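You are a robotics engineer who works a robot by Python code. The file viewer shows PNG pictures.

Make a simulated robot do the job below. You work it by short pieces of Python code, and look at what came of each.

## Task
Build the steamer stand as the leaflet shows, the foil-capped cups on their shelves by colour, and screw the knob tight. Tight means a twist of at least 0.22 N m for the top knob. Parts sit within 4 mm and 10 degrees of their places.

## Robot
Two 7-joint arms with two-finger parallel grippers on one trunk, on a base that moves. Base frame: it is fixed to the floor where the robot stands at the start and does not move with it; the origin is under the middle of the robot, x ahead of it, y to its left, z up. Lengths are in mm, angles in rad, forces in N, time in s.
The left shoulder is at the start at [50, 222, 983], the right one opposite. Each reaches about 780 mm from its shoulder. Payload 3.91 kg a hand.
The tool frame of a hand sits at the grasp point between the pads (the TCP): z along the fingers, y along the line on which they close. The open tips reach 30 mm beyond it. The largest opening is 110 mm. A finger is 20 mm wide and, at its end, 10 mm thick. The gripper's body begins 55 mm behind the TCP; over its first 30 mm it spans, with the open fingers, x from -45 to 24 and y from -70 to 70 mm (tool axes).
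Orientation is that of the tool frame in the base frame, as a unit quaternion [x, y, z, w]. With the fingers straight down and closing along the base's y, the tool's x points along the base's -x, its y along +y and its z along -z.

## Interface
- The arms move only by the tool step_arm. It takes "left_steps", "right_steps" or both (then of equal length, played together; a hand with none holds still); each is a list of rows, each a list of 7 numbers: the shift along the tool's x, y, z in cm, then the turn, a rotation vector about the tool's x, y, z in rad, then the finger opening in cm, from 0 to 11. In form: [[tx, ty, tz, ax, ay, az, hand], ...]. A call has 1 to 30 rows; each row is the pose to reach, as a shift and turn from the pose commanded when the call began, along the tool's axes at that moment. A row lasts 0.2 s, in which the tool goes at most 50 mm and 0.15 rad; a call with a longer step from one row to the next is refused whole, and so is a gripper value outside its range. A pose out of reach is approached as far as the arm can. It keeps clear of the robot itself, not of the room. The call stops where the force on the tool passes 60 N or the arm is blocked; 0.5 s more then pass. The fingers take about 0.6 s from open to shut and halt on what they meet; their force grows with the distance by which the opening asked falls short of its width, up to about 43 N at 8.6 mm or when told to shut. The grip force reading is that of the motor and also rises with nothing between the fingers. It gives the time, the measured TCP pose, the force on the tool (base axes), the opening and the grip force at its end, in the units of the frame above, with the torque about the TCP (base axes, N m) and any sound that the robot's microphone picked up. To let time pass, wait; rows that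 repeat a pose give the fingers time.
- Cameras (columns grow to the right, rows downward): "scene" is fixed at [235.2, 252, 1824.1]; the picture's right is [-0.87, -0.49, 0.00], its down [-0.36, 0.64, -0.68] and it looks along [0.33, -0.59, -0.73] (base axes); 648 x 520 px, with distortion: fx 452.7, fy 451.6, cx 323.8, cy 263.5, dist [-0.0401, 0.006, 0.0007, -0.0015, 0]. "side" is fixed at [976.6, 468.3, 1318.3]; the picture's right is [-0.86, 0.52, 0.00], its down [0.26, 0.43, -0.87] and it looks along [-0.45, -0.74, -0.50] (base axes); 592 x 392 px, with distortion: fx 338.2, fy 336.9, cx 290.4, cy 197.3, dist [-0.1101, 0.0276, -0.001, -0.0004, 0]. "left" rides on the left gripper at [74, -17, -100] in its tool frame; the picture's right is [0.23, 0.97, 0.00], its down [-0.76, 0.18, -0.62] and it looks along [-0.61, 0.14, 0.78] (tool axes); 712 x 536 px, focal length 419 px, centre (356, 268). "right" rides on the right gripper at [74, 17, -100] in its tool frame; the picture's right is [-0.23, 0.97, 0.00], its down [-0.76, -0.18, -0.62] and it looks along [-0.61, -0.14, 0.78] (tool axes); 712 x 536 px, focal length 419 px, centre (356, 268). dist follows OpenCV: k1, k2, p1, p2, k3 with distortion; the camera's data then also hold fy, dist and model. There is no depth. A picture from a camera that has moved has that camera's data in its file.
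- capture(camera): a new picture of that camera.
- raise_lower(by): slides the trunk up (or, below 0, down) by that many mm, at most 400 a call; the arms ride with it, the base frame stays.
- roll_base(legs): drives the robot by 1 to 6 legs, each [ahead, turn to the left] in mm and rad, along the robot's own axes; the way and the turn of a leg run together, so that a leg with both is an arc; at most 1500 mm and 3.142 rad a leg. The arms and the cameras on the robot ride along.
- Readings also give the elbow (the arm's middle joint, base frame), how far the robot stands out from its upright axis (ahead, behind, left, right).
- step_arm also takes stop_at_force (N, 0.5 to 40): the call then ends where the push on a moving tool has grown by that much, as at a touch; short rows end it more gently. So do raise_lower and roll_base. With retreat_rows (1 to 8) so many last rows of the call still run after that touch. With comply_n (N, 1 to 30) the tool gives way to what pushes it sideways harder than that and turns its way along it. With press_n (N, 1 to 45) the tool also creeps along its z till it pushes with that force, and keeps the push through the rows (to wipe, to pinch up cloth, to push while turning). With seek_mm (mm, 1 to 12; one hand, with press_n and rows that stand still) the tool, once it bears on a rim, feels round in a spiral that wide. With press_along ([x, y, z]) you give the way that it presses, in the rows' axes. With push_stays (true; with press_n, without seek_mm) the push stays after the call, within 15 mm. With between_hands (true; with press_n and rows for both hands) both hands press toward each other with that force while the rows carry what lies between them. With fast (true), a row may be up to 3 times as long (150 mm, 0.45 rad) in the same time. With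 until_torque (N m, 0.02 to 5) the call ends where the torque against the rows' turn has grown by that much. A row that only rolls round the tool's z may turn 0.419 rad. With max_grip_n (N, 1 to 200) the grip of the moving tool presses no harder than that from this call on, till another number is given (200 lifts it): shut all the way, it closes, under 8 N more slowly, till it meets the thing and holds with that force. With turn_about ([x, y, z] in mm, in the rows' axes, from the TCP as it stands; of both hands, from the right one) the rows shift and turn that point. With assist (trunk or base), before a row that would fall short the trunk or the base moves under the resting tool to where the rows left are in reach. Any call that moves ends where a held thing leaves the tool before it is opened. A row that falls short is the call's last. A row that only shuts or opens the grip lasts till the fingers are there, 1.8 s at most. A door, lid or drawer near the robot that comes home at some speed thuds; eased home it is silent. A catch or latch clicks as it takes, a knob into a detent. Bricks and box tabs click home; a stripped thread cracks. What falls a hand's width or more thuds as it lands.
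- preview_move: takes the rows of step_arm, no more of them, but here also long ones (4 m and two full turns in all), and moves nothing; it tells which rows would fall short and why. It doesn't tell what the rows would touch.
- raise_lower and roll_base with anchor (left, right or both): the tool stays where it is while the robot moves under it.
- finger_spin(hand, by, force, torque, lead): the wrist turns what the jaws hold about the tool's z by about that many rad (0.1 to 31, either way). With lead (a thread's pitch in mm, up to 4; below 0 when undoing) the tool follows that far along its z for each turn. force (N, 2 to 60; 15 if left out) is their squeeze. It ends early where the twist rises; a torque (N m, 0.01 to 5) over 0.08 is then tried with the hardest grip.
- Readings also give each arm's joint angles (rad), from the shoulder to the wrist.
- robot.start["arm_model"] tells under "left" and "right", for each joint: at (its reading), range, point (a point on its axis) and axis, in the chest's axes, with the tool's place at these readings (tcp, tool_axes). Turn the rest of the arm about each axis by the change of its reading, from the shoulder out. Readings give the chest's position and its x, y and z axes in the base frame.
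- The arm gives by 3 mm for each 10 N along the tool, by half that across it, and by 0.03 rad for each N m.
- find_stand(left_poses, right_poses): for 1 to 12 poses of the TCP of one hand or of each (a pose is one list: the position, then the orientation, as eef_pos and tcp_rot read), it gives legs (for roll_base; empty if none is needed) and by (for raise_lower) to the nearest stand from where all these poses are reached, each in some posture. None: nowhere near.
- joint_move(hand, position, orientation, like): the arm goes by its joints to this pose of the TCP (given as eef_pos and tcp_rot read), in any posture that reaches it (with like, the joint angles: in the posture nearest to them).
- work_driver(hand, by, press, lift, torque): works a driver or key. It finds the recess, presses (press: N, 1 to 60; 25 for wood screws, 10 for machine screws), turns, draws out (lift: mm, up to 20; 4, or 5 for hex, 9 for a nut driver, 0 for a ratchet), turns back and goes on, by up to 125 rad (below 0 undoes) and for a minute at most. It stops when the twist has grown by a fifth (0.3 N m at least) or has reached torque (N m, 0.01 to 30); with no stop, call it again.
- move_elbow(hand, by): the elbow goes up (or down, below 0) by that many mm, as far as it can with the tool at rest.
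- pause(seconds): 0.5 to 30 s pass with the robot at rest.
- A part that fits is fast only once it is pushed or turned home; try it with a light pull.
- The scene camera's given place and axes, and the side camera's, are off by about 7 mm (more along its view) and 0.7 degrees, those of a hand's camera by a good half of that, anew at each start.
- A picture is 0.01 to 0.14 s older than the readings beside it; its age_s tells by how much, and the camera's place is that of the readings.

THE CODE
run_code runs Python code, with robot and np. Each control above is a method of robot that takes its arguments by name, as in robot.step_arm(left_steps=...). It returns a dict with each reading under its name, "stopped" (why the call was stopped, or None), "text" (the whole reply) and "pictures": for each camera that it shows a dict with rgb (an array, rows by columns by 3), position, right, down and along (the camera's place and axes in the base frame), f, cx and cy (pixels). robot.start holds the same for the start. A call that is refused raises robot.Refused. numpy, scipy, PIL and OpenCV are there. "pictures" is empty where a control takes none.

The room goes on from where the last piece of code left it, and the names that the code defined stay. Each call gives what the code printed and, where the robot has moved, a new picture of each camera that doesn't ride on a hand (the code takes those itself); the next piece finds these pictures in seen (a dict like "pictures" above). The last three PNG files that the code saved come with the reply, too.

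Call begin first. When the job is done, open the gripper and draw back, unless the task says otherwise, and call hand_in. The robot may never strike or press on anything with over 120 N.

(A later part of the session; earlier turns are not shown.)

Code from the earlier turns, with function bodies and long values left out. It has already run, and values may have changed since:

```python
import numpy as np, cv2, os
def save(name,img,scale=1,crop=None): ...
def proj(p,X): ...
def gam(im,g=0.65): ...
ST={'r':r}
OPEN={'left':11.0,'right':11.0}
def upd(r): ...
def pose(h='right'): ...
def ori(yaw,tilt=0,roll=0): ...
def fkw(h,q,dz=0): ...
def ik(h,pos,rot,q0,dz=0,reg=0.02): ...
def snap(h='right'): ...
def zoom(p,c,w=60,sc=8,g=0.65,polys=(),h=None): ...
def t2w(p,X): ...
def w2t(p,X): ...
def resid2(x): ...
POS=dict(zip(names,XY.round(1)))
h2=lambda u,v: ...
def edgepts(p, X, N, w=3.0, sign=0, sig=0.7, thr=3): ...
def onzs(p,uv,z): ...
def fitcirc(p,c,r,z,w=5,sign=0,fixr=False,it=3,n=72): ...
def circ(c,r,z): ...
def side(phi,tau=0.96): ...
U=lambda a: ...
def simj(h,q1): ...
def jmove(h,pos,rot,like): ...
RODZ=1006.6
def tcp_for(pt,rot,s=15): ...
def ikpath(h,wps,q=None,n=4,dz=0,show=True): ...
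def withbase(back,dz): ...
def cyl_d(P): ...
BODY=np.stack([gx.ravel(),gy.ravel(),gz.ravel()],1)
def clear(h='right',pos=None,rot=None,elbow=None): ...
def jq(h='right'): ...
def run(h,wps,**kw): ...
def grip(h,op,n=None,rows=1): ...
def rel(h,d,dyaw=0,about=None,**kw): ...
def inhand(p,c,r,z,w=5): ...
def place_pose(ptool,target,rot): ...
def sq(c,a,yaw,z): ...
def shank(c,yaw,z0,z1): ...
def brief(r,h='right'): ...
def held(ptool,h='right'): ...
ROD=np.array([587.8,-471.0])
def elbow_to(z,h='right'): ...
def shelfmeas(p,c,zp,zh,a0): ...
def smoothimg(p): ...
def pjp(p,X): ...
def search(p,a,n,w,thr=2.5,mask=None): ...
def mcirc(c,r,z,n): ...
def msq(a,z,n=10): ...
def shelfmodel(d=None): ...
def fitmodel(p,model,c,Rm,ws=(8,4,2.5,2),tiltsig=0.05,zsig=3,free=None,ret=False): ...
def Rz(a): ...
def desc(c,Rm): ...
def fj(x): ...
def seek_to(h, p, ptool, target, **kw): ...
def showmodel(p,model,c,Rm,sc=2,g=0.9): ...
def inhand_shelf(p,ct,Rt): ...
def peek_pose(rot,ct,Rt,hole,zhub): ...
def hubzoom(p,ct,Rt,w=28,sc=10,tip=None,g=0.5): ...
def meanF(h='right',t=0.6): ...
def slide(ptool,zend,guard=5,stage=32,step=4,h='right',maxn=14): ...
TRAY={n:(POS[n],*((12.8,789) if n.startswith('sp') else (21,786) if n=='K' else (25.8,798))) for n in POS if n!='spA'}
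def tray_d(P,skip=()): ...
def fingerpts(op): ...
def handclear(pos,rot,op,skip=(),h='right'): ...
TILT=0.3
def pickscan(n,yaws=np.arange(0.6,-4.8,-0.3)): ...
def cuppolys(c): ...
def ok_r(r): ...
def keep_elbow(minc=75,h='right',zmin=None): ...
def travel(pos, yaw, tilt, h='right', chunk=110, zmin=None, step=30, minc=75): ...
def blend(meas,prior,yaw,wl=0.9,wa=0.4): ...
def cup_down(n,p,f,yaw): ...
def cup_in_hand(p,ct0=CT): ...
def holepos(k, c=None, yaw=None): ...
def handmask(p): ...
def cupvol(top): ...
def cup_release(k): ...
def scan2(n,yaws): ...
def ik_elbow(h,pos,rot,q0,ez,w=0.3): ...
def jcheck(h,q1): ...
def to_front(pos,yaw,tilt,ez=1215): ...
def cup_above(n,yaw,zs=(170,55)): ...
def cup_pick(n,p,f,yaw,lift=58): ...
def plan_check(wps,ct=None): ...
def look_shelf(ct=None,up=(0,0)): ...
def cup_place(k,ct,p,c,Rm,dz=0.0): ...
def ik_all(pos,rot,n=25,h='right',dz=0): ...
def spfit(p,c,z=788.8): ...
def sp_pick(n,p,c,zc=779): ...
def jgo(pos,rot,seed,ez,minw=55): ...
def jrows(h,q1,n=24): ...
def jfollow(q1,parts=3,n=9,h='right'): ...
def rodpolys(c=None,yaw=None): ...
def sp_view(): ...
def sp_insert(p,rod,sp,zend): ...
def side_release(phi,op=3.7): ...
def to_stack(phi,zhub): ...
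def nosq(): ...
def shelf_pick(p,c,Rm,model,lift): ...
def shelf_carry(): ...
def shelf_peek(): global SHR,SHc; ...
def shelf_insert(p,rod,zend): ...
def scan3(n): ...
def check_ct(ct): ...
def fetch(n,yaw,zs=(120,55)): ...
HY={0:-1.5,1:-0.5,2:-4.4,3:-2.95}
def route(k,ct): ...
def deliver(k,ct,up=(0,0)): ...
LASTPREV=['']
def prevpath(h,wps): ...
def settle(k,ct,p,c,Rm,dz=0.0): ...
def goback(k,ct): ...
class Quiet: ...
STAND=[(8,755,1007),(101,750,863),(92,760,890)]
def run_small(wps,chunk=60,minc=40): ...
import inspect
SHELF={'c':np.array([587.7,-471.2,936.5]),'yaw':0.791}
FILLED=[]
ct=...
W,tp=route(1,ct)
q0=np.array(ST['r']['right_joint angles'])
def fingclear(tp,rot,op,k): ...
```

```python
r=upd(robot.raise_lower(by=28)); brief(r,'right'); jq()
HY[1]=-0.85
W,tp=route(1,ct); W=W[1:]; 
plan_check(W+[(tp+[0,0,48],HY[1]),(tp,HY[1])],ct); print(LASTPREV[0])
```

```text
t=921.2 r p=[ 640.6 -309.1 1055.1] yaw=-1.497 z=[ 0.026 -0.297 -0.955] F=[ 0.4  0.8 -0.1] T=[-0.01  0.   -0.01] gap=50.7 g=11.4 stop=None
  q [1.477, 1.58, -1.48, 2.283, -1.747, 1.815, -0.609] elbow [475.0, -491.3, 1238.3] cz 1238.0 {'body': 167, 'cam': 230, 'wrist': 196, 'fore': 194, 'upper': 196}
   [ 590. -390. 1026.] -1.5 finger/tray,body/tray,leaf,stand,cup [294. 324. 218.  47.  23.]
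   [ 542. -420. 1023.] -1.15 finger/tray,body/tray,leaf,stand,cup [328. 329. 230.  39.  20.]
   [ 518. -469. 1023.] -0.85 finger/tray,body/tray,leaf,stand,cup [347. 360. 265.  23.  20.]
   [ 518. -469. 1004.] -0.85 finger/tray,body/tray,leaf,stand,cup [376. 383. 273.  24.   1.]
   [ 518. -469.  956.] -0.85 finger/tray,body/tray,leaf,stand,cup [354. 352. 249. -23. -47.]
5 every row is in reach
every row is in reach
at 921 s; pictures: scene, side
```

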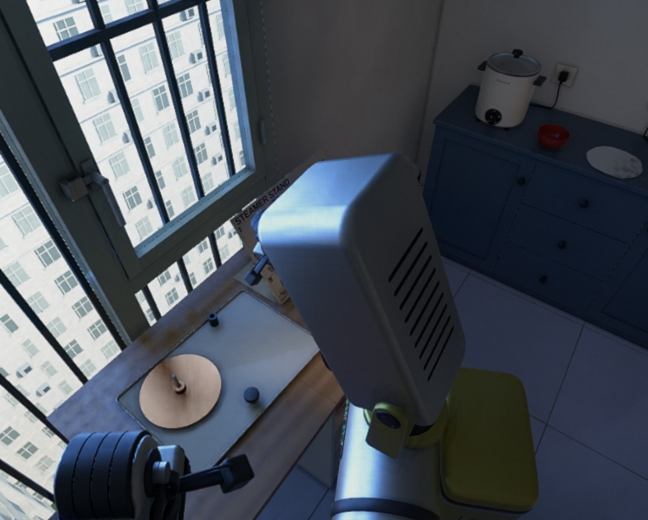

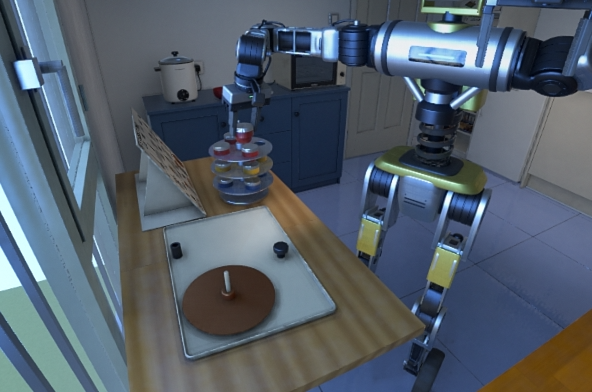

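```python
with Quiet():
    for pos,yw in W: travel(pos,yw,TILT,chunk=80,step=15,minc=70)
    travel(tp+[0,0,48],HY[1],TILT,step=12,minc=55)
    p,c,Rm=look_shelf(ct,(0.03,0)); save('b.png',showmodel(p,shelfmodel(),c,Rm))
jq()
```

```text
shelf c=[ 587.46 -472.16  935.78] yaw=0.8283 up=[0.014 0.007] 71 0.14
min clearance 64
t=928.6 r p=[ 518.9 -469.8 1004.7] yaw=-0.845 z=[ 0.197 -0.217 -0.956] F=[ 0.3 -0.8 -1. ] T=[0.   0.03 0.02] gap=50.7 g=10.8 stop=None
  q [1.37, 2.51, -1.742, 2.407, -1.97, 1.133, -1.937] elbow [212.8, -475.2, 1277.0] cz 1234.8 {'body': 64, 'cam': 119, 'wrist': 91, 'fore': 160, 'upper': 320}
  q [1.37, 2.51, -1.742, 2.407, -1.97, 1.133, -1.937] elbow [212.8, -475.2, 1277.0] cz 1234.8 {'body': 64, 'cam': 119, 'wrist': 91, 'fore': 160, 'upper': 320}
at 929 s; pictures: scene, side, b.png
```

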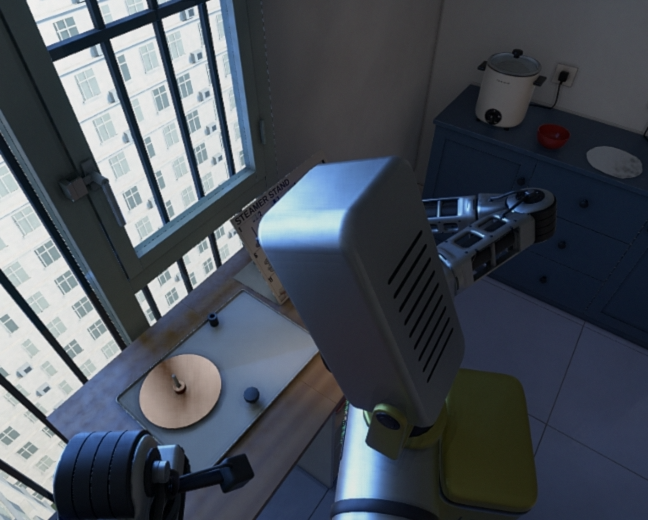

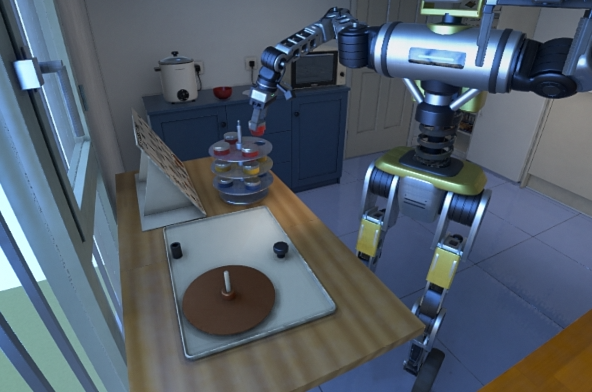

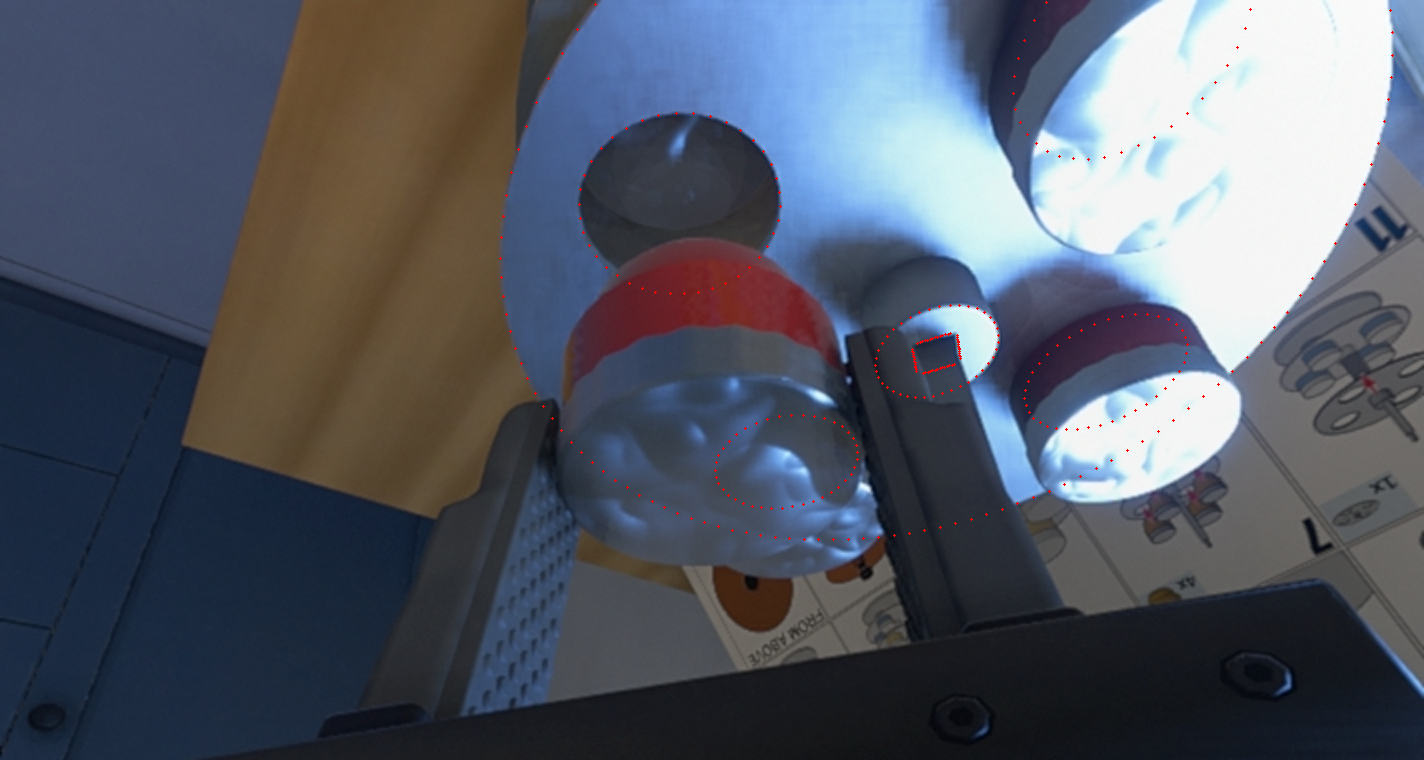

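```python
r,top=cup_place(1,ct,p,c,Rm,0); print(top)
p2=snap(); save('b.png',gam(p2['rgb'],0.8))
```

```text
to go [ -1.556  -0.73  -50.204]
  stop? False [ 522.3 -475.   944.5] above plate 25.7 F [0.1 0.5 0.3]
  q [1.36, 2.421, -1.958, 2.351, -2.173, 0.988, -1.81] elbow [232.9, -488.8, 1275.8] cz 1238.1 {'body': 18, 'cam': 76, 'wrist': 56, 'fore': 120, 'upper': 318}
[ 522.306 -475.016  944.481]
at 934 s; pictures: scene, side, b.png
```

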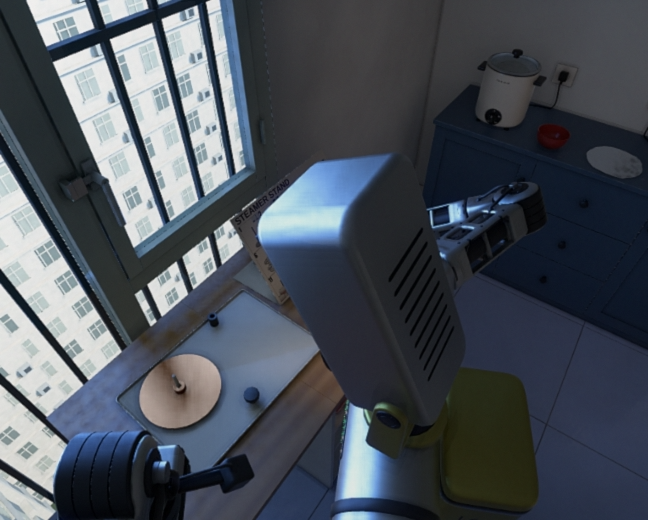

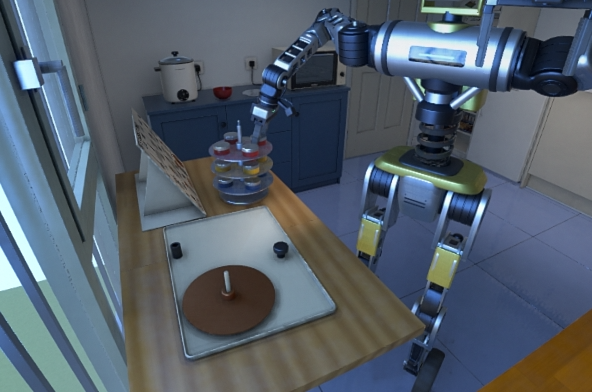

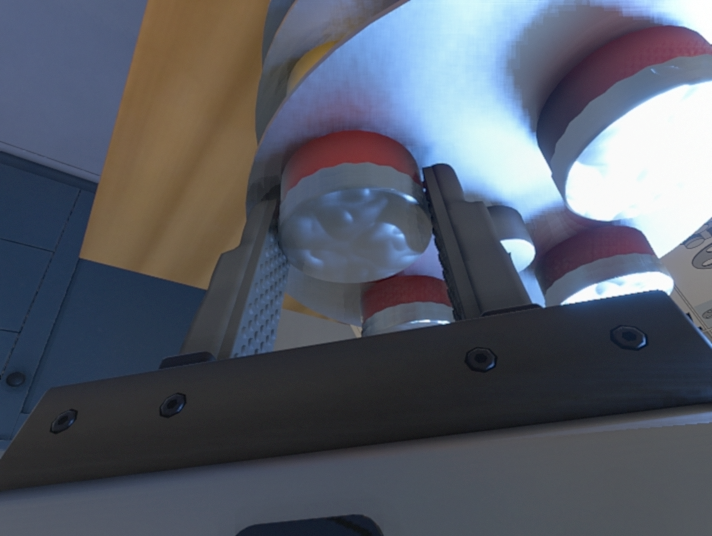

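```python
p,c,Rm=cup_release(1); save('c.png',showmodel(p,shelfmodel(),c,Rm,sc=1.0 if False else 2))
jq()
with Quiet():
    travel([526,-476,1060],-1.0,0.15); travel([560,-480,1110],-1.3,0)
jq()
p=snap(); save('b.png',gam(p['rgb'],0.8))
```

```text
t=935.1 r p=[ 518.3 -470.9  955.1] yaw=-0.846 z=[ 0.192 -0.223 -0.956] F=[-0.2 -0.6 -0.1] T=[-0.01  0.01  0.01] gap=64.1 g=0.0 stop=None
  shelf c=[ 587.46 -472.84  937.51] yaw=0.8157 up=[0.009 0.001] 70 0.22
  q [1.272, 2.525, -1.651, 2.421, -1.897, 1.1, -1.936] elbow [216.5, -473.9, 1305.5] cz 1236.0 {'body': 82, 'cam': 137, 'wrist': 106, 'fore': 177, 'upper': 322}

min clearance 109
t=940.6 r p=[ 558.5 -481.4 1112. ] yaw=-1.301 z=[-0.005  0.004 -1.   ] F=[-0.8  0.1  0.7] T=[ 0.02  0.   -0.01] gap=64.1 g=0.0 stop=None
  q [1.192, 2.332, -1.222, 2.053, -1.306, 1.515, -1.73] elbow [272.1, -496.5, 1314.8] cz 1236.2 {'body': 159, 'cam': 191, 'wrist': 174, 'fore': 247, 'upper': 319}
  q [1.192, 2.332, -1.222, 2.053, -1.306, 1.515, -1.73] elbow [272.1, -496.5, 1314.8] cz 1236.2 {'body': 159, 'cam': 191, 'wrist': 174, 'fore': 247, 'upper': 319}
at 941 s; pictures: scene, side, c.png, b.png
```

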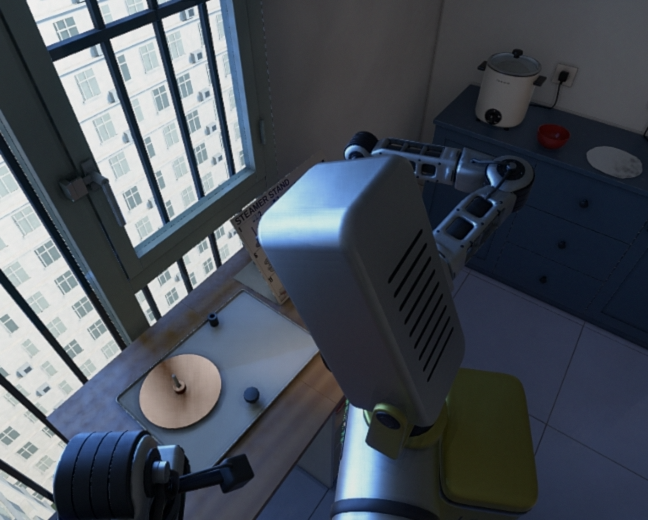

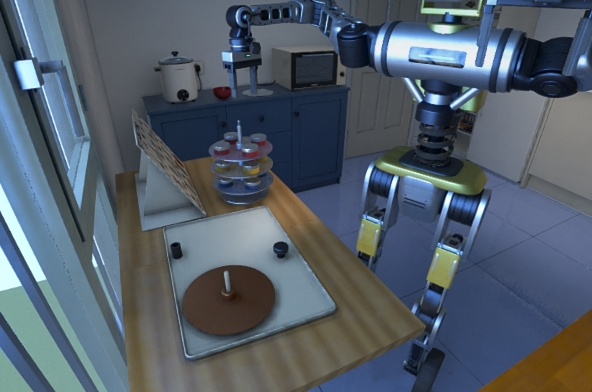

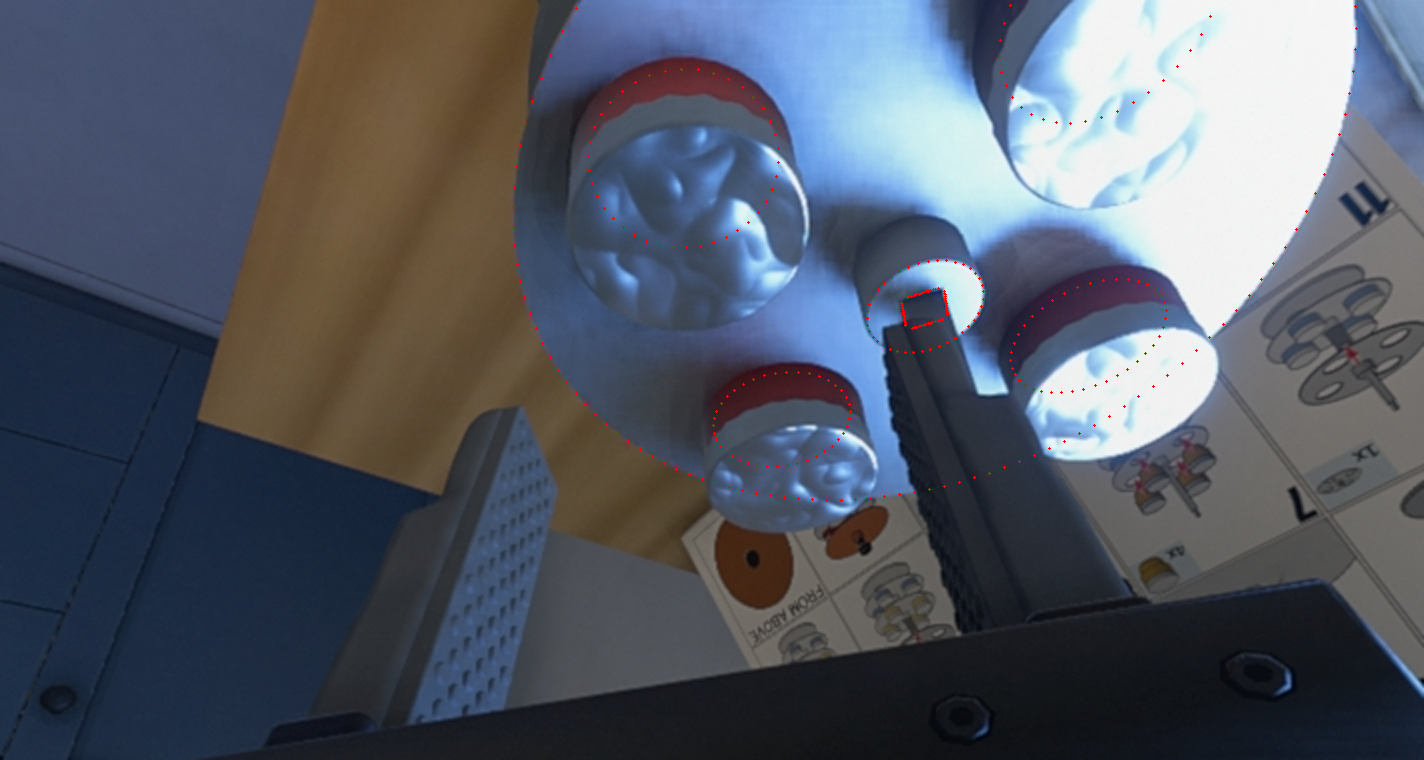

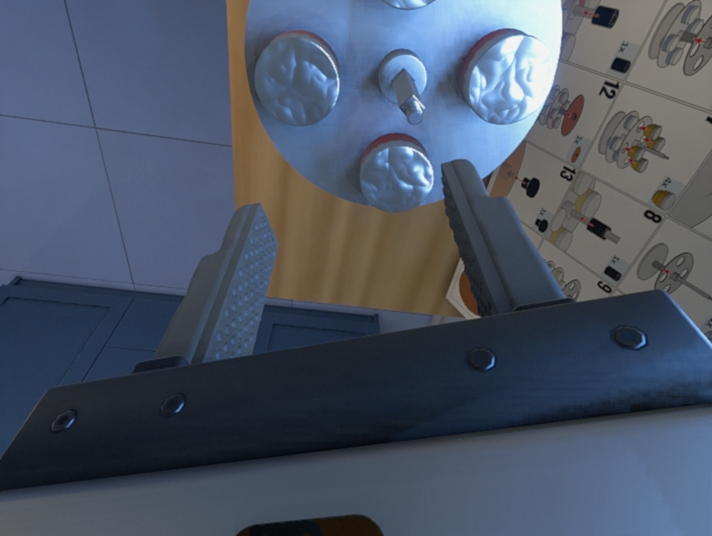

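```python
STAND[:]=[(8,755,1007),(101,750,920),(92,760,947)]
print(TRAY)
q0=np.array([1.06,0.675,-1.68,0.79,-0.37,0.94,-1.9])
for phi in (0.3,0.6,0.8,1.0,1.2,1.4):
    rot=side(phi); tp=tcp_for(np.r_[POS['spC'],777.5],rot)
    print('phi',phi,tp.round(),handclear(tp,rot,38,('spC',)),[handclear(tp+[0,0,z],rot,38,('spC',))[2:] for z in (70,140,220,300)])
    for dz in (-30,-80,-130):
        q,e,m=ik('right',tp,rot,q0,dz); print('    ',dz,q.round(2),round(e,1),round(m,2),fkw('right',q,dz)[2][3].round())
```

```text
{'spC': (array([ 879.2, -251. ]), 12.8, 789), 'K': (array([ 649.506, -113.191]), 21, 786), 'stack': (array([821.6, -43.4]), 102, 766), 'peg': (array([821.6, -43.4]), 15, 840)}
phi 0.3 [ 867. -255.  786.] ((77.3, 'stack'), 69.6, 44, 62) [(57, 70), (70, 99), (96, 152), (130, 210)]
     -30 [ 0.51  1.06 -1.15  1.34 -0.31 -0.29 -1.44] 0.0 1.17 [ 525. -425. 1069.]
     -80 [ 0.65  1.19 -1.27  1.52 -0.1  -0.35 -1.55] 0.0 1.0 [ 528. -444. 1057.]
     -130 [ 0.76  1.29 -1.3   1.65  0.13 -0.4  -1.74] 0.0 0.86 [ 523. -459. 1036.]
phi 0.6 [ 869. -258.  786.] ((81.1, 'stack'), 96.9, 22, 45) [(27, 55), (47, 85), (70, 146), (105, 212)]
     -30 [ 0.32  0.98 -0.75  1.18 -1.    0.21 -1.12] 0.0 1.14 [ 505. -422. 1043.]
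     -80 [ 0.53  1.18 -1.07  1.36 -0.99  0.1  -0.9 ] 0.0 1.15 [ 519. -447. 1049.]
     -130 [ 0.7   1.31 -1.21  1.51 -1.47  0.11 -0.31] 0.0 1.01 [ 518. -462. 1037.]
phi 0.8 [ 871. -260.  786.] ((80.1, 'stack'), 113.0, 11, 48) [(11, 58), (29, 88), (57, 148), (94, 213)]
     -30 [ 0.38  0.94 -0.72  1.01 -0.78  0.49 -1.5 ] 0.0 0.97 [ 515. -411. 1039.]
     -80 [ 0.44  1.11 -0.86  1.21 -0.75  0.41 -1.35] 0.0 1.17 [ 516. -439. 1031.]
     -130 [ 0.52  1.24 -0.93  1.36 -0.82  0.39 -1.16] 0.0 1.15 [ 515. -457. 1016.]
phi 1.0 [ 873. -261.  786.] ((80.7, 'stack'), 127.7, -15, 63) [(13, 71), (11, 100), (42, 152), (90, 210)]
     -30 [ 0.49  0.86 -0.67  0.76 -0.84  0.82 -1.67] 0.0 0.73 [ 535. -386. 1033.]
     -80 [ 0.51  1.04 -0.81  1.01 -0.75  0.72 -1.54] 0.0 0.97 [ 530. -422. 1020.]
     -130 [ 0.6   1.18 -0.94  1.18 -0.7   0.67 -1.43] 0.0 1.14 [ 528. -445. 1007.]
phi 1.2 [ 875. -262.  786.] ((82.8, 'stack'), 141.4, -42, 86) [(-11, 93), (17, 118), (29, 151), (93, 209)]
     -30 [ 0.76  0.7  -0.78  0.25 -0.85  1.19 -1.95] 0.3 0.22 [ 583. -329. 1044.]
     -80 [ 0.65  0.93 -0.83  0.73 -0.8   1.04 -1.71] 0.0 0.69 [ 555. -392. 1013.]
     -130 [ 0.77  1.1  -1.07  0.94 -0.64  0.95 -1.63] 0.0 0.91 [ 552. -423. 1005.]
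phi 1.4 [ 877. -263.  786.] ((86.4, 'stack'), 154.8, -36, 115) [(-36, 121), (-3, 127), (35, 159), (100, 211)]
     -30 [ 0.9   0.68 -1.5   0.14 -0.27  1.28 -2.1 ] 20.5 0.1 [ 597. -315. 1055.]
     -80 [ 0.97  0.72 -1.38  0.16 -0.44  1.39 -2.03] 3.1 0.12 [ 606. -322. 1025.]
     -130 [ 0.89  0.94 -1.04  0.61 -0.75  1.29 -1.79] 0.0 0.57 [ 582. -383.  994.]
at 941 s; pictures: none, as the robot has not moved
```

```python
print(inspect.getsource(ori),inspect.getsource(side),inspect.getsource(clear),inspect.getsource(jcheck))
q0=np.array([1.145,0.796,-1.321,0.902,-1.766,1.641,0.0])
SPT=np.array([0,0,7.0])
for yaw in (-1.8,-2.1,-2.4,-2.8):
  for tilt in (0,-0.3,-0.5):
    rot=ori(yaw,tilt); tp=place_pose(SPT,np.r_[POS['spC'],788.8],rot)
    s=f"yaw {yaw} tilt {tilt} {tp.round()} {[handclear(tp+[0,0,z],rot,38,('spC',))[2:] for z in (0,70,140,220)]}"
    for dz in (-40,-90):
        q,e,m=ik('right',tp,rot,q0,dz); s+=f"\n      {dz} {q.round(2)} {e:.1f} {m:.2f} {fkw('right',q,dz)[2][3].round()}"
    print(s)
```

```text
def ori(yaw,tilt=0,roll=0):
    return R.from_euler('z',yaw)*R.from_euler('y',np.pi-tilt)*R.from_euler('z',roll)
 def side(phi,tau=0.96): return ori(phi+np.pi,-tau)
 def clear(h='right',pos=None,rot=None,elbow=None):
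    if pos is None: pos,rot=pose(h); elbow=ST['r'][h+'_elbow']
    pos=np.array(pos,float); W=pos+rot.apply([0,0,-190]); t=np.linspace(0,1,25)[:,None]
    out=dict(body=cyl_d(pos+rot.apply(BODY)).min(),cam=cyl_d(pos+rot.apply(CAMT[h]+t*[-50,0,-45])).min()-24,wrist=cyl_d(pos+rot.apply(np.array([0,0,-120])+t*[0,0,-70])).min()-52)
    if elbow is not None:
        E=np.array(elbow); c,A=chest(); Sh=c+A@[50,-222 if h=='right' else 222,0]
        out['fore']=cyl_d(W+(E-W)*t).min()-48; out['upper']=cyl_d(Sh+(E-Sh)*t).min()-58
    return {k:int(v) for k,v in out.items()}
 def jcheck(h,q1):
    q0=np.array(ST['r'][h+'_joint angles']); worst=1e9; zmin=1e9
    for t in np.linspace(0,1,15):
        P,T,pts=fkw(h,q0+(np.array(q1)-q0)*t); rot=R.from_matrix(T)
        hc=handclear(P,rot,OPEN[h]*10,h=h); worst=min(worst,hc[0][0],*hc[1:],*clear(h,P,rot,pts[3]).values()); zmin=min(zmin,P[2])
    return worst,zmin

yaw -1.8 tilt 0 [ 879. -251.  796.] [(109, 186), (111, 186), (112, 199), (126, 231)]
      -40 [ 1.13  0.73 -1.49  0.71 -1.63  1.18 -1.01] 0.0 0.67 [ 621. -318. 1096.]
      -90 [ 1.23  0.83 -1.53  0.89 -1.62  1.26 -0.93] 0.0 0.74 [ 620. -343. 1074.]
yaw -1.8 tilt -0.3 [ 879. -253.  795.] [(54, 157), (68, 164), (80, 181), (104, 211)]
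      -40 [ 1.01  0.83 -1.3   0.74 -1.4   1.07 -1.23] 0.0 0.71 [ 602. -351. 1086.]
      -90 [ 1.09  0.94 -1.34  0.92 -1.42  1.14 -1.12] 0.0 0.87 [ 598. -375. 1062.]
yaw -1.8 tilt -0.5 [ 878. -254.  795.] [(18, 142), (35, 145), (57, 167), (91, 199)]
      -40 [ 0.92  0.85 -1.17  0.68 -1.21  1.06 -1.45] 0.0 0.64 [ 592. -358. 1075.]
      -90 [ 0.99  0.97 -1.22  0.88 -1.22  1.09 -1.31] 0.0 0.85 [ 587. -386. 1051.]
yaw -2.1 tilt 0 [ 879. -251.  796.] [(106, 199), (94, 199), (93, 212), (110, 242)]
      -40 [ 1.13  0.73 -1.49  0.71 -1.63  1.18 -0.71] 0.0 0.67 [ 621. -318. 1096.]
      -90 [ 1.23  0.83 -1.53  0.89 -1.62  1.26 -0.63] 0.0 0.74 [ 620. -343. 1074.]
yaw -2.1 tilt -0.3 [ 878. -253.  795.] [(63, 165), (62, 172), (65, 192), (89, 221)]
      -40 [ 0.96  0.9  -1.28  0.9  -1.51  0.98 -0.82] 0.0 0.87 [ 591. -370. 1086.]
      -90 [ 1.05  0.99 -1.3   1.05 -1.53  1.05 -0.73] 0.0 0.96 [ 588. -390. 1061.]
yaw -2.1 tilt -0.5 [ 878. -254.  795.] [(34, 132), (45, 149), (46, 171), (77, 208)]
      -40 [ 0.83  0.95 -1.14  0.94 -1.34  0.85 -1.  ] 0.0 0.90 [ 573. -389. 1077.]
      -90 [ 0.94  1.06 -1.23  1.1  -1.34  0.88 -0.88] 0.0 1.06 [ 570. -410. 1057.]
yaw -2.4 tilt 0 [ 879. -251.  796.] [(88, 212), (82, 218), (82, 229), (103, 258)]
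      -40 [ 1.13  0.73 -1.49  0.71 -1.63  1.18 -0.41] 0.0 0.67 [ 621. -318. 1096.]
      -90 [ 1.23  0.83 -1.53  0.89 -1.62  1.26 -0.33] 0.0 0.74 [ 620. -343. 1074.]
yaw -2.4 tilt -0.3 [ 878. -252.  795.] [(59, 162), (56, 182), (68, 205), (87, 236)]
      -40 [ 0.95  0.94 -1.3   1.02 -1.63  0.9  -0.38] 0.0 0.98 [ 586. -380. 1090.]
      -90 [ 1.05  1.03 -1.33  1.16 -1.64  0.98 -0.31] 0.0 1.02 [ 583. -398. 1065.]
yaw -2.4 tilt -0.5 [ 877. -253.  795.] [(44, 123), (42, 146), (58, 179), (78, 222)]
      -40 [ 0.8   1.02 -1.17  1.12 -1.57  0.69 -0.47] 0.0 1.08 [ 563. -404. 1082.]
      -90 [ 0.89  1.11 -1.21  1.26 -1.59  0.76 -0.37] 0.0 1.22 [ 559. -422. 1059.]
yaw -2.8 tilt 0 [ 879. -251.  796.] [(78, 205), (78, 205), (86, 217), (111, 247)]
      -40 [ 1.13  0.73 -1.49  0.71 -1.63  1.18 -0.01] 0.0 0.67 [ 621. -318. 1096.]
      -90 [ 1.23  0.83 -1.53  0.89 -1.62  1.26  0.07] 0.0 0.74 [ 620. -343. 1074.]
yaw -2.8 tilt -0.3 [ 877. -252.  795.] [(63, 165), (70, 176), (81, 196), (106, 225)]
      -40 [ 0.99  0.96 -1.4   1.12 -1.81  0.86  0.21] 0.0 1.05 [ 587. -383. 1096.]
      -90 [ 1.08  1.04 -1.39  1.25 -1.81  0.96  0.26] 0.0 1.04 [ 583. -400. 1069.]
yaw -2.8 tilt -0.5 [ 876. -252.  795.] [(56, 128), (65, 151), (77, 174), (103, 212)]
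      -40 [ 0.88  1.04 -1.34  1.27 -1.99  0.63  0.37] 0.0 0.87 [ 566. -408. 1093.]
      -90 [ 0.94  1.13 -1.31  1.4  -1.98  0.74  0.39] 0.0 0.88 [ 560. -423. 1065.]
at 941 s; pictures: none, as the robot has not moved
```

```python
SPT=np.array([2.8,0,10.0]); YS,TS=-2.4,-0.3; rotS=ori(YS,TS); OPEN['right']=4.0
with Quiet():
    travel([600,-420,1100],-1.7,0)
    elbow_to(ST['r']['chest position'][2]+5)
    travel([690,-320,1070],-2.2,-0.1)
    travel([800,-250,1000],YS,TS)
    tp=place_pose(SPT,np.r_[POS['spC'],788.8],rotS)
    travel(tp+[0,10,130],YS,TS)
    travel(tp+[0,0,55],YS,TS,minc=55)
jq()
p=snap(); c=spfit(p,np.r_[POS['spC'],788.8])
save('a.png',gam(p['rgb'],0.8))
save('b.png',zoom(p,proj(p,c)[0],70,6,g=0.6,polys=[(circ(c,12.6,c[2]),(255,0,0)),(circ(c,7.6,c[2]),(255,0,0))]))
```

```text
min clearance 103
t=952.1 r p=[ 876.7 -253.8  851.4] yaw=-2.401 z=[ 0.216  0.198 -0.956] F=[ 0.1 -0.1  0.3] T=[ 0.01 -0.02  0.03] gap=40.1 g=0.0 stop=None
  q [1.065, 0.984, -1.457, 1.075, -1.559, 0.881, -0.353] elbow [587.9, -386.4, 1149.4] cz 1235.5 {'body': 183, 'cam': 231, 'wrist': 177, 'fore': 110, 'upper': 103}
  q [1.065, 0.984, -1.457, 1.075, -1.559, 0.881, -0.353] elbow [587.9, -386.4, 1149.4] cz 1235.5 {'body': 183, 'cam': 231, 'wrist': 177, 'fore': 110, 'upper': 103}
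  spacer [ 881.51 -251.88  788.8 ] 76 0.25
at 952 s; pictures: scene, side, a.png, b.png
```

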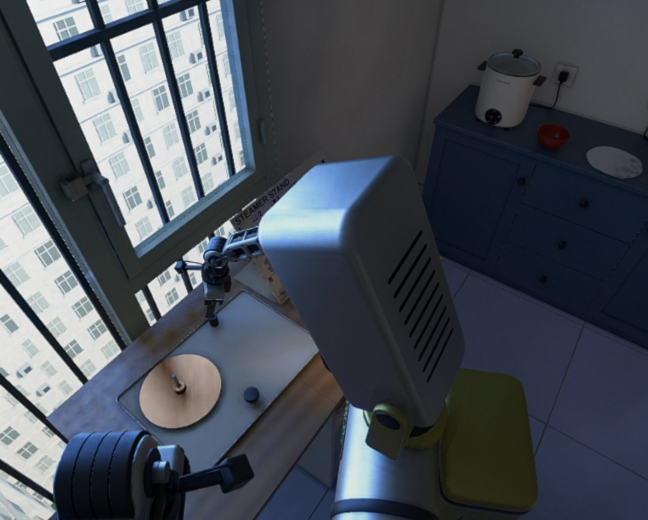

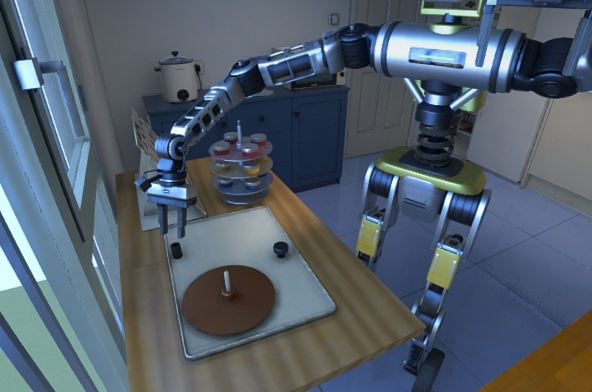

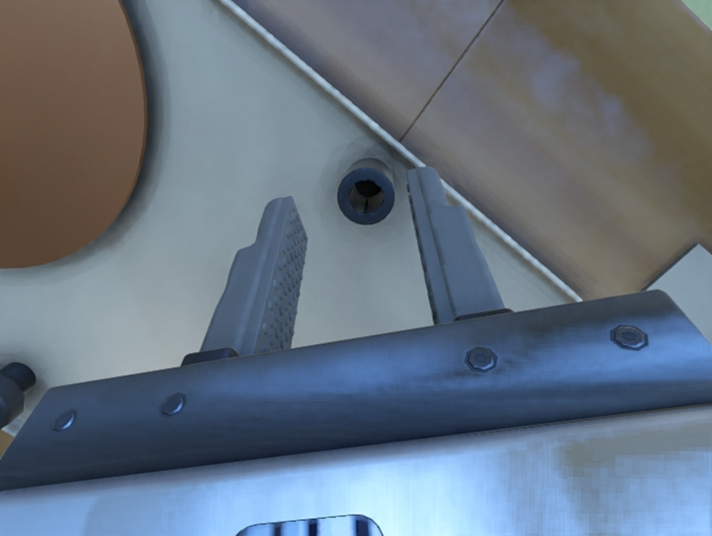

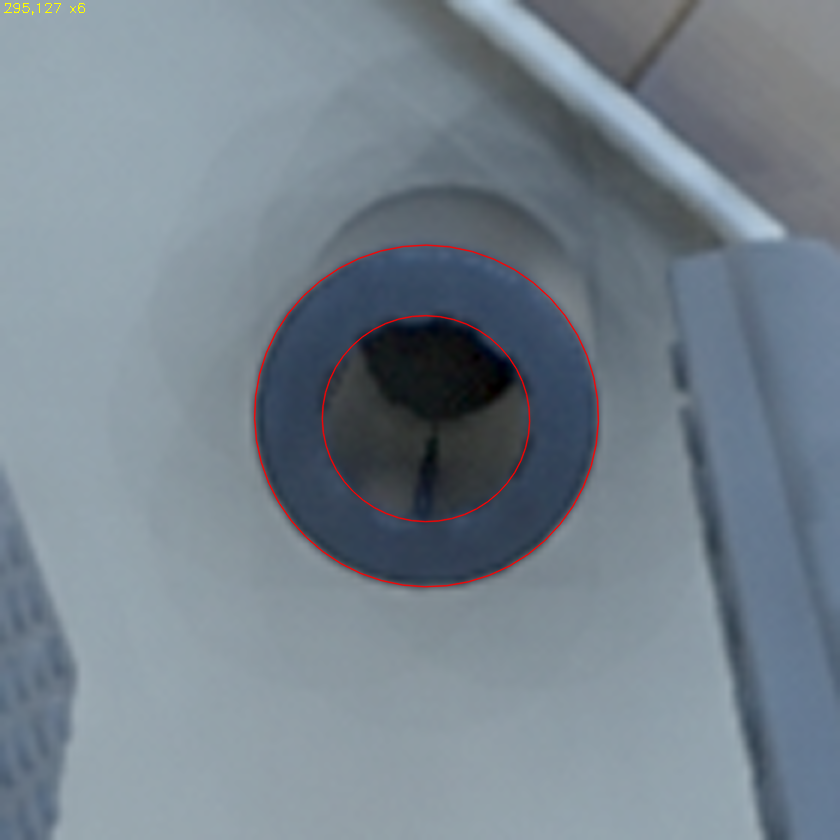

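```python
r=seek_to('right',p,SPT,c+[0,0,30],op=3.8,step=12,q=True); assert ok_r(r),r['text']
p=snap(); c=spfit(p,c)
r=seek_to('right',p,SPT,c,step=3,ease=False,stop_at_force=3); jq(); assert ok_r(r)
p=snap(); c=spfit(p,c); ct=w2t(p,c); print('  in tool',ct)
if abs(ct[1])>0.6: rel('right',pose()[1].apply([0,ct[1],0]),q=True)
r=grip('right',0,n=25,rows=2); assert 23<r['right_finger_gap']<27
p=snap(); c=spfit(p,c); ct=w2t(p,c); print('  in tool',ct)
r=rel('right',[0,0,15],step=4,ease=False,stop_at_force=5,q=True); assert ok_r(r)
r=rel('right',[0,0,60],step=20,q=True); assert ok_r(r)
p=snap(); c=t2w(p,ct); c2=spfit(p,c,c[2]); ct2=w2t(p,c2); print('  in tool',ct2); TRAY.pop('spC')
TOPt=(ct+ct2)/2
save('a.png',zoom(p,(356,200),200,2,g=0.7,polys=[(circ(c2,12.6,c2[2]),(255,0,0))]))
```

```text
spacer [ 881.09 -251.93  788.8 ] 76 0.28
t=956.3 r p=[ 877.4 -255.9  796.3] yaw=-2.403 z=[ 0.216  0.198 -0.956] F=[-0.3 -0.3  0.5] T=[0.01 0.   0.02] gap=38.0 g=0.1 stop=None
  q [0.986, 0.857, -1.48, 0.852, -1.463, 0.785, -0.497] elbow [598.2, -359.1, 1121.6] cz 1235.8 {'body': 179, 'cam': 219, 'wrist': 160, 'fore': 94, 'upper': 97}
  spacer [ 880.29 -252.34  788.8 ] 57 0.4
  in tool [ 2.034 -1.202  9.001]
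t=958.0 r p=[ 877.6 -253.2  796.5] yaw=-2.401 z=[ 0.216  0.198 -0.956] F=[-0.9  0.3 -0.1] T=[-0.02  0.    0.03] gap=24.0 g=24.9 stop=None
  spacer [ 879.72 -251.1   788.8 ] 32 0.58
  in tool [ 1.292 -0.062  9.086]
  spacer [ 878.57 -252.91  865.95] 42 0.22
  in tool [ 1.085 -0.045  9.022]
at 961 s; pictures: scene, side, a.png
```

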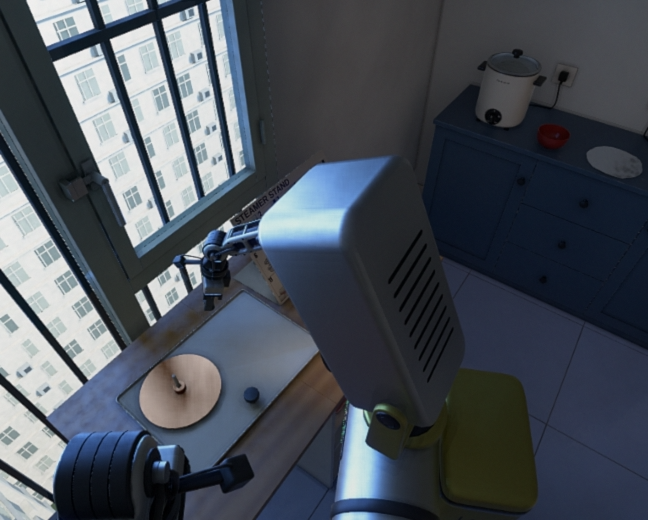

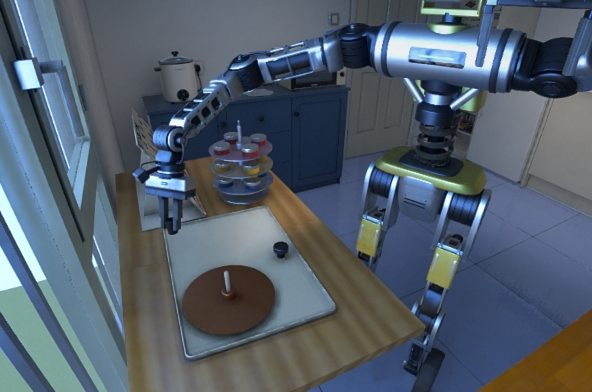

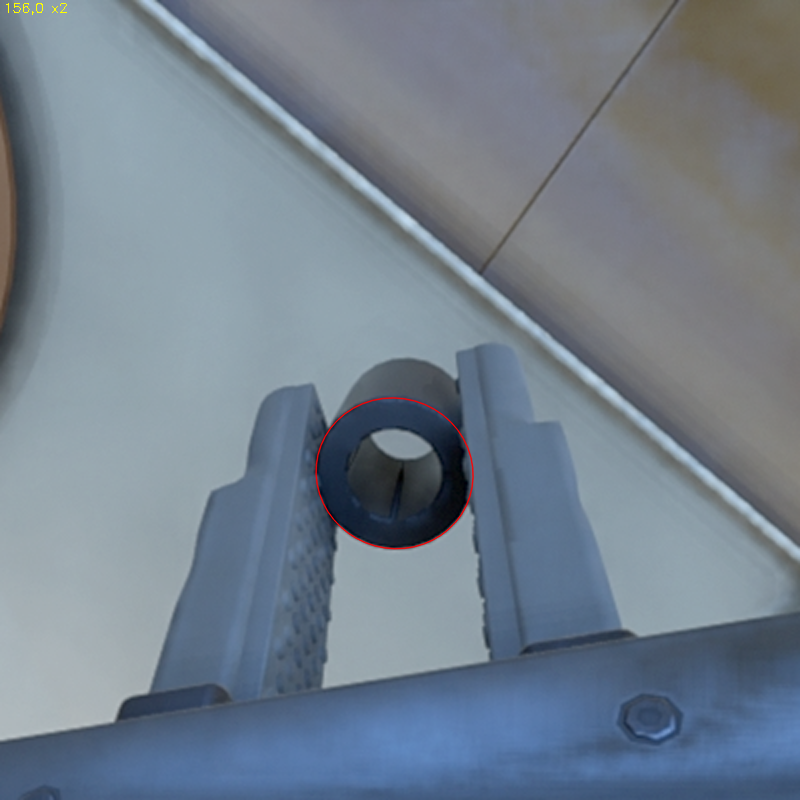

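```python
with Quiet():
    travel([860,-240,990],YS,TS,step=22)
    travel([740,-300,1085],YS,TS,step=25)
    travel([620,-440,1085],YS,TS,step=25)
    travel(place_pose(TOPt,np.r_[ROD,RODZ+35.3+20]+32*U(YS),rotS),YS,TS,step=15)
    travel(place_pose(TOPt,np.r_[ROD,RODZ+35.3+6]+32*U(YS),rotS),YS,TS,step=8)
jq()
p=snap(); f=fitcirc(p,ROD,3.05,RODZ,w=6);print('rod',f)
c=t2w(p,TOPt); a=fitcirc(p,c,12.6,c[2],w=4); b=fitcirc(p,c,7.6,c[2],w=3); print('held',c,a,b)
save('a.png',zoom(p,proj(p,np.r_[ROD,RODZ])[0]+[0,50],100,5,polys=rodpolys(f[0])+[(circ(c,12.6,c[2]),(255,0,0))]))
```

```text
min clearance 110
t=972.9 r p=[ 562.6 -496.  1056.3] yaw=-2.406 z=[ 0.225  0.193 -0.955] F=[ 0.2  0.1 -0.6] T=[-0.01  0.02 -0.01] gap=24.1 g=25.0 stop=None
  q [1.532, 2.416, -1.552, 1.99, -1.328, 1.342, -0.84] elbow [234.6, -490.0, 1246.3] cz 1234.7 {'body': 110, 'cam': 143, 'wrist': 123, 'fore': 197, 'upper': 309}
  q [1.532, 2.416, -1.552, 1.99, -1.328, 1.342, -0.84] elbow [234.6, -490.0, 1246.3] cz 1234.7 {'body': 110, 'cam': 143, 'wrist': 123, 'fore': 197, 'upper': 309}
rod (array([ 587.817, -472.146]), np.float64(3.495913719469777), 62)
held [ 565.17  -494.199 1049.077] (array([ 564.772, -494.14 ]), np.float64(12.501148101936103), 61) (array([ 565.236, -494.302]), np.float64(7.42524821192151), 46)
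at 973 s; pictures: scene, side, a.png
```

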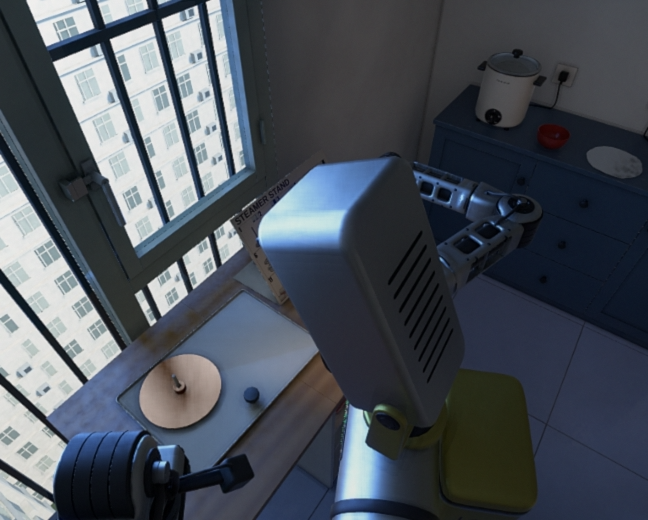

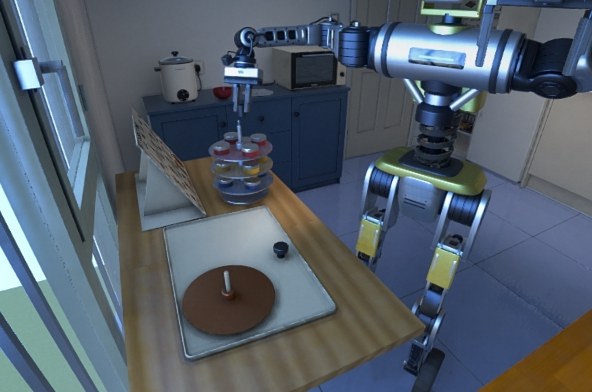

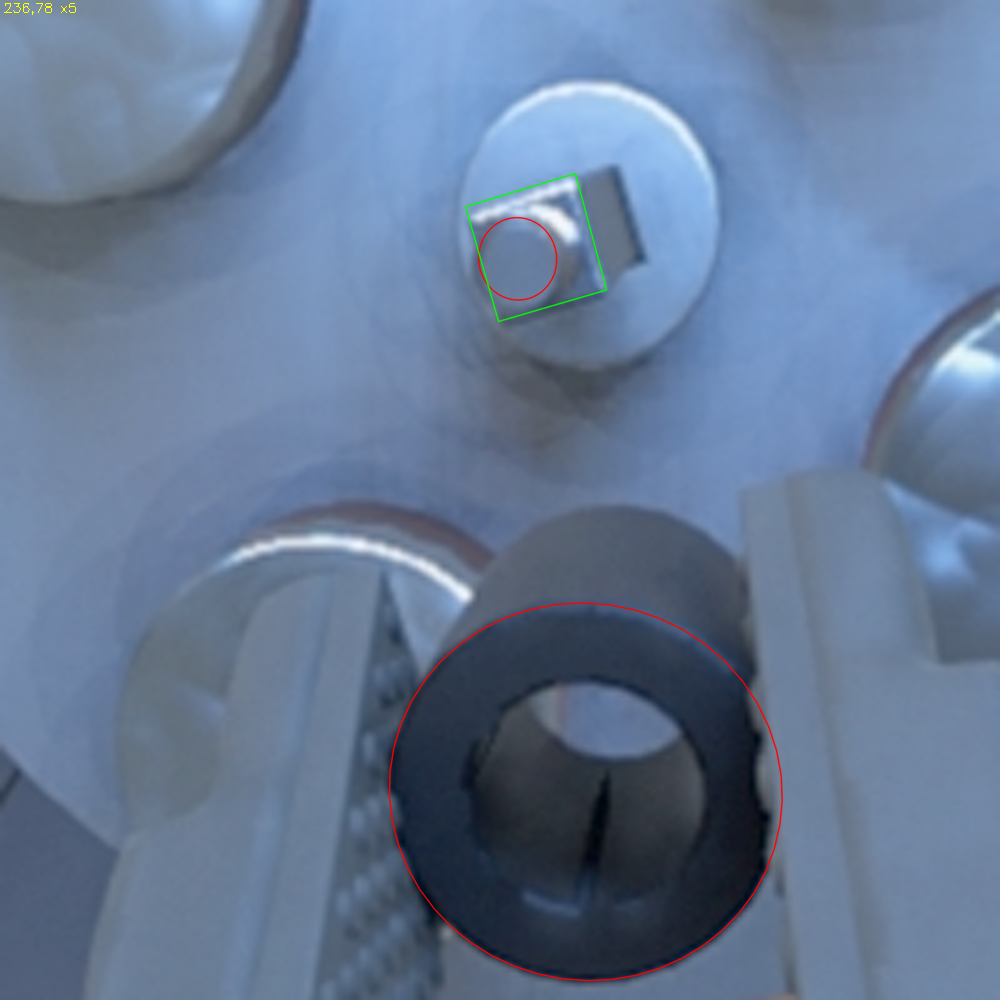

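```python
sp=(a[0]+b[0])/2; rod=f[0]
rel('right',np.r_[rod+[0,0.15]-sp,0],step=12,q=True)
p1=snap(); c=t2w(p1,TOPt); print(c)
r=rel('right',[0,0,1014-c[2]],step=2,ease=False,stop_at_force=3); print(held(TOPt),meanF())
p2=snap()
ok=ok_r(r)
if ok: ok=slide(TOPt,971.5,stage=40,step=4)
if ok:
    r=rel('right',[0,0,-20],step=1.5,ease=False,stop_at_force=4,q=True); print('top at',held(TOPt),meanF()); jq()
p3=snap()
save('a.png',np.hstack([zoom(x,(353,225),70,4,g=0.6) for x in (p1,p2,p3)]))
```

```text
[ 586.37  -473.149 1047.927]
t=977.7 r p=[ 585.6 -473.7 1029.7] yaw=-2.406 z=[ 0.225  0.193 -0.955] F=[-0.8  0.3 -0.1] T=[0.05 0.05 0.  ] gap=24.1 g=24.7 stop=stopped in row 15 (right hand): the force on the tool changed by as much as was asked; the commanded pose now lies on the row's line, as far along as the tool got
   > stopped in row 15 (right hand): the force on the tool changed by as much as was asked; the commanded pose now lies on the row's line, as far along as the tool got
[ 588.437 -471.151 1021.403] (array([-0.3,  0.2, -0.3]), array([ 0.04, -0.02,  0.02]))
at 978 s; pictures: scene, side, a.png
```

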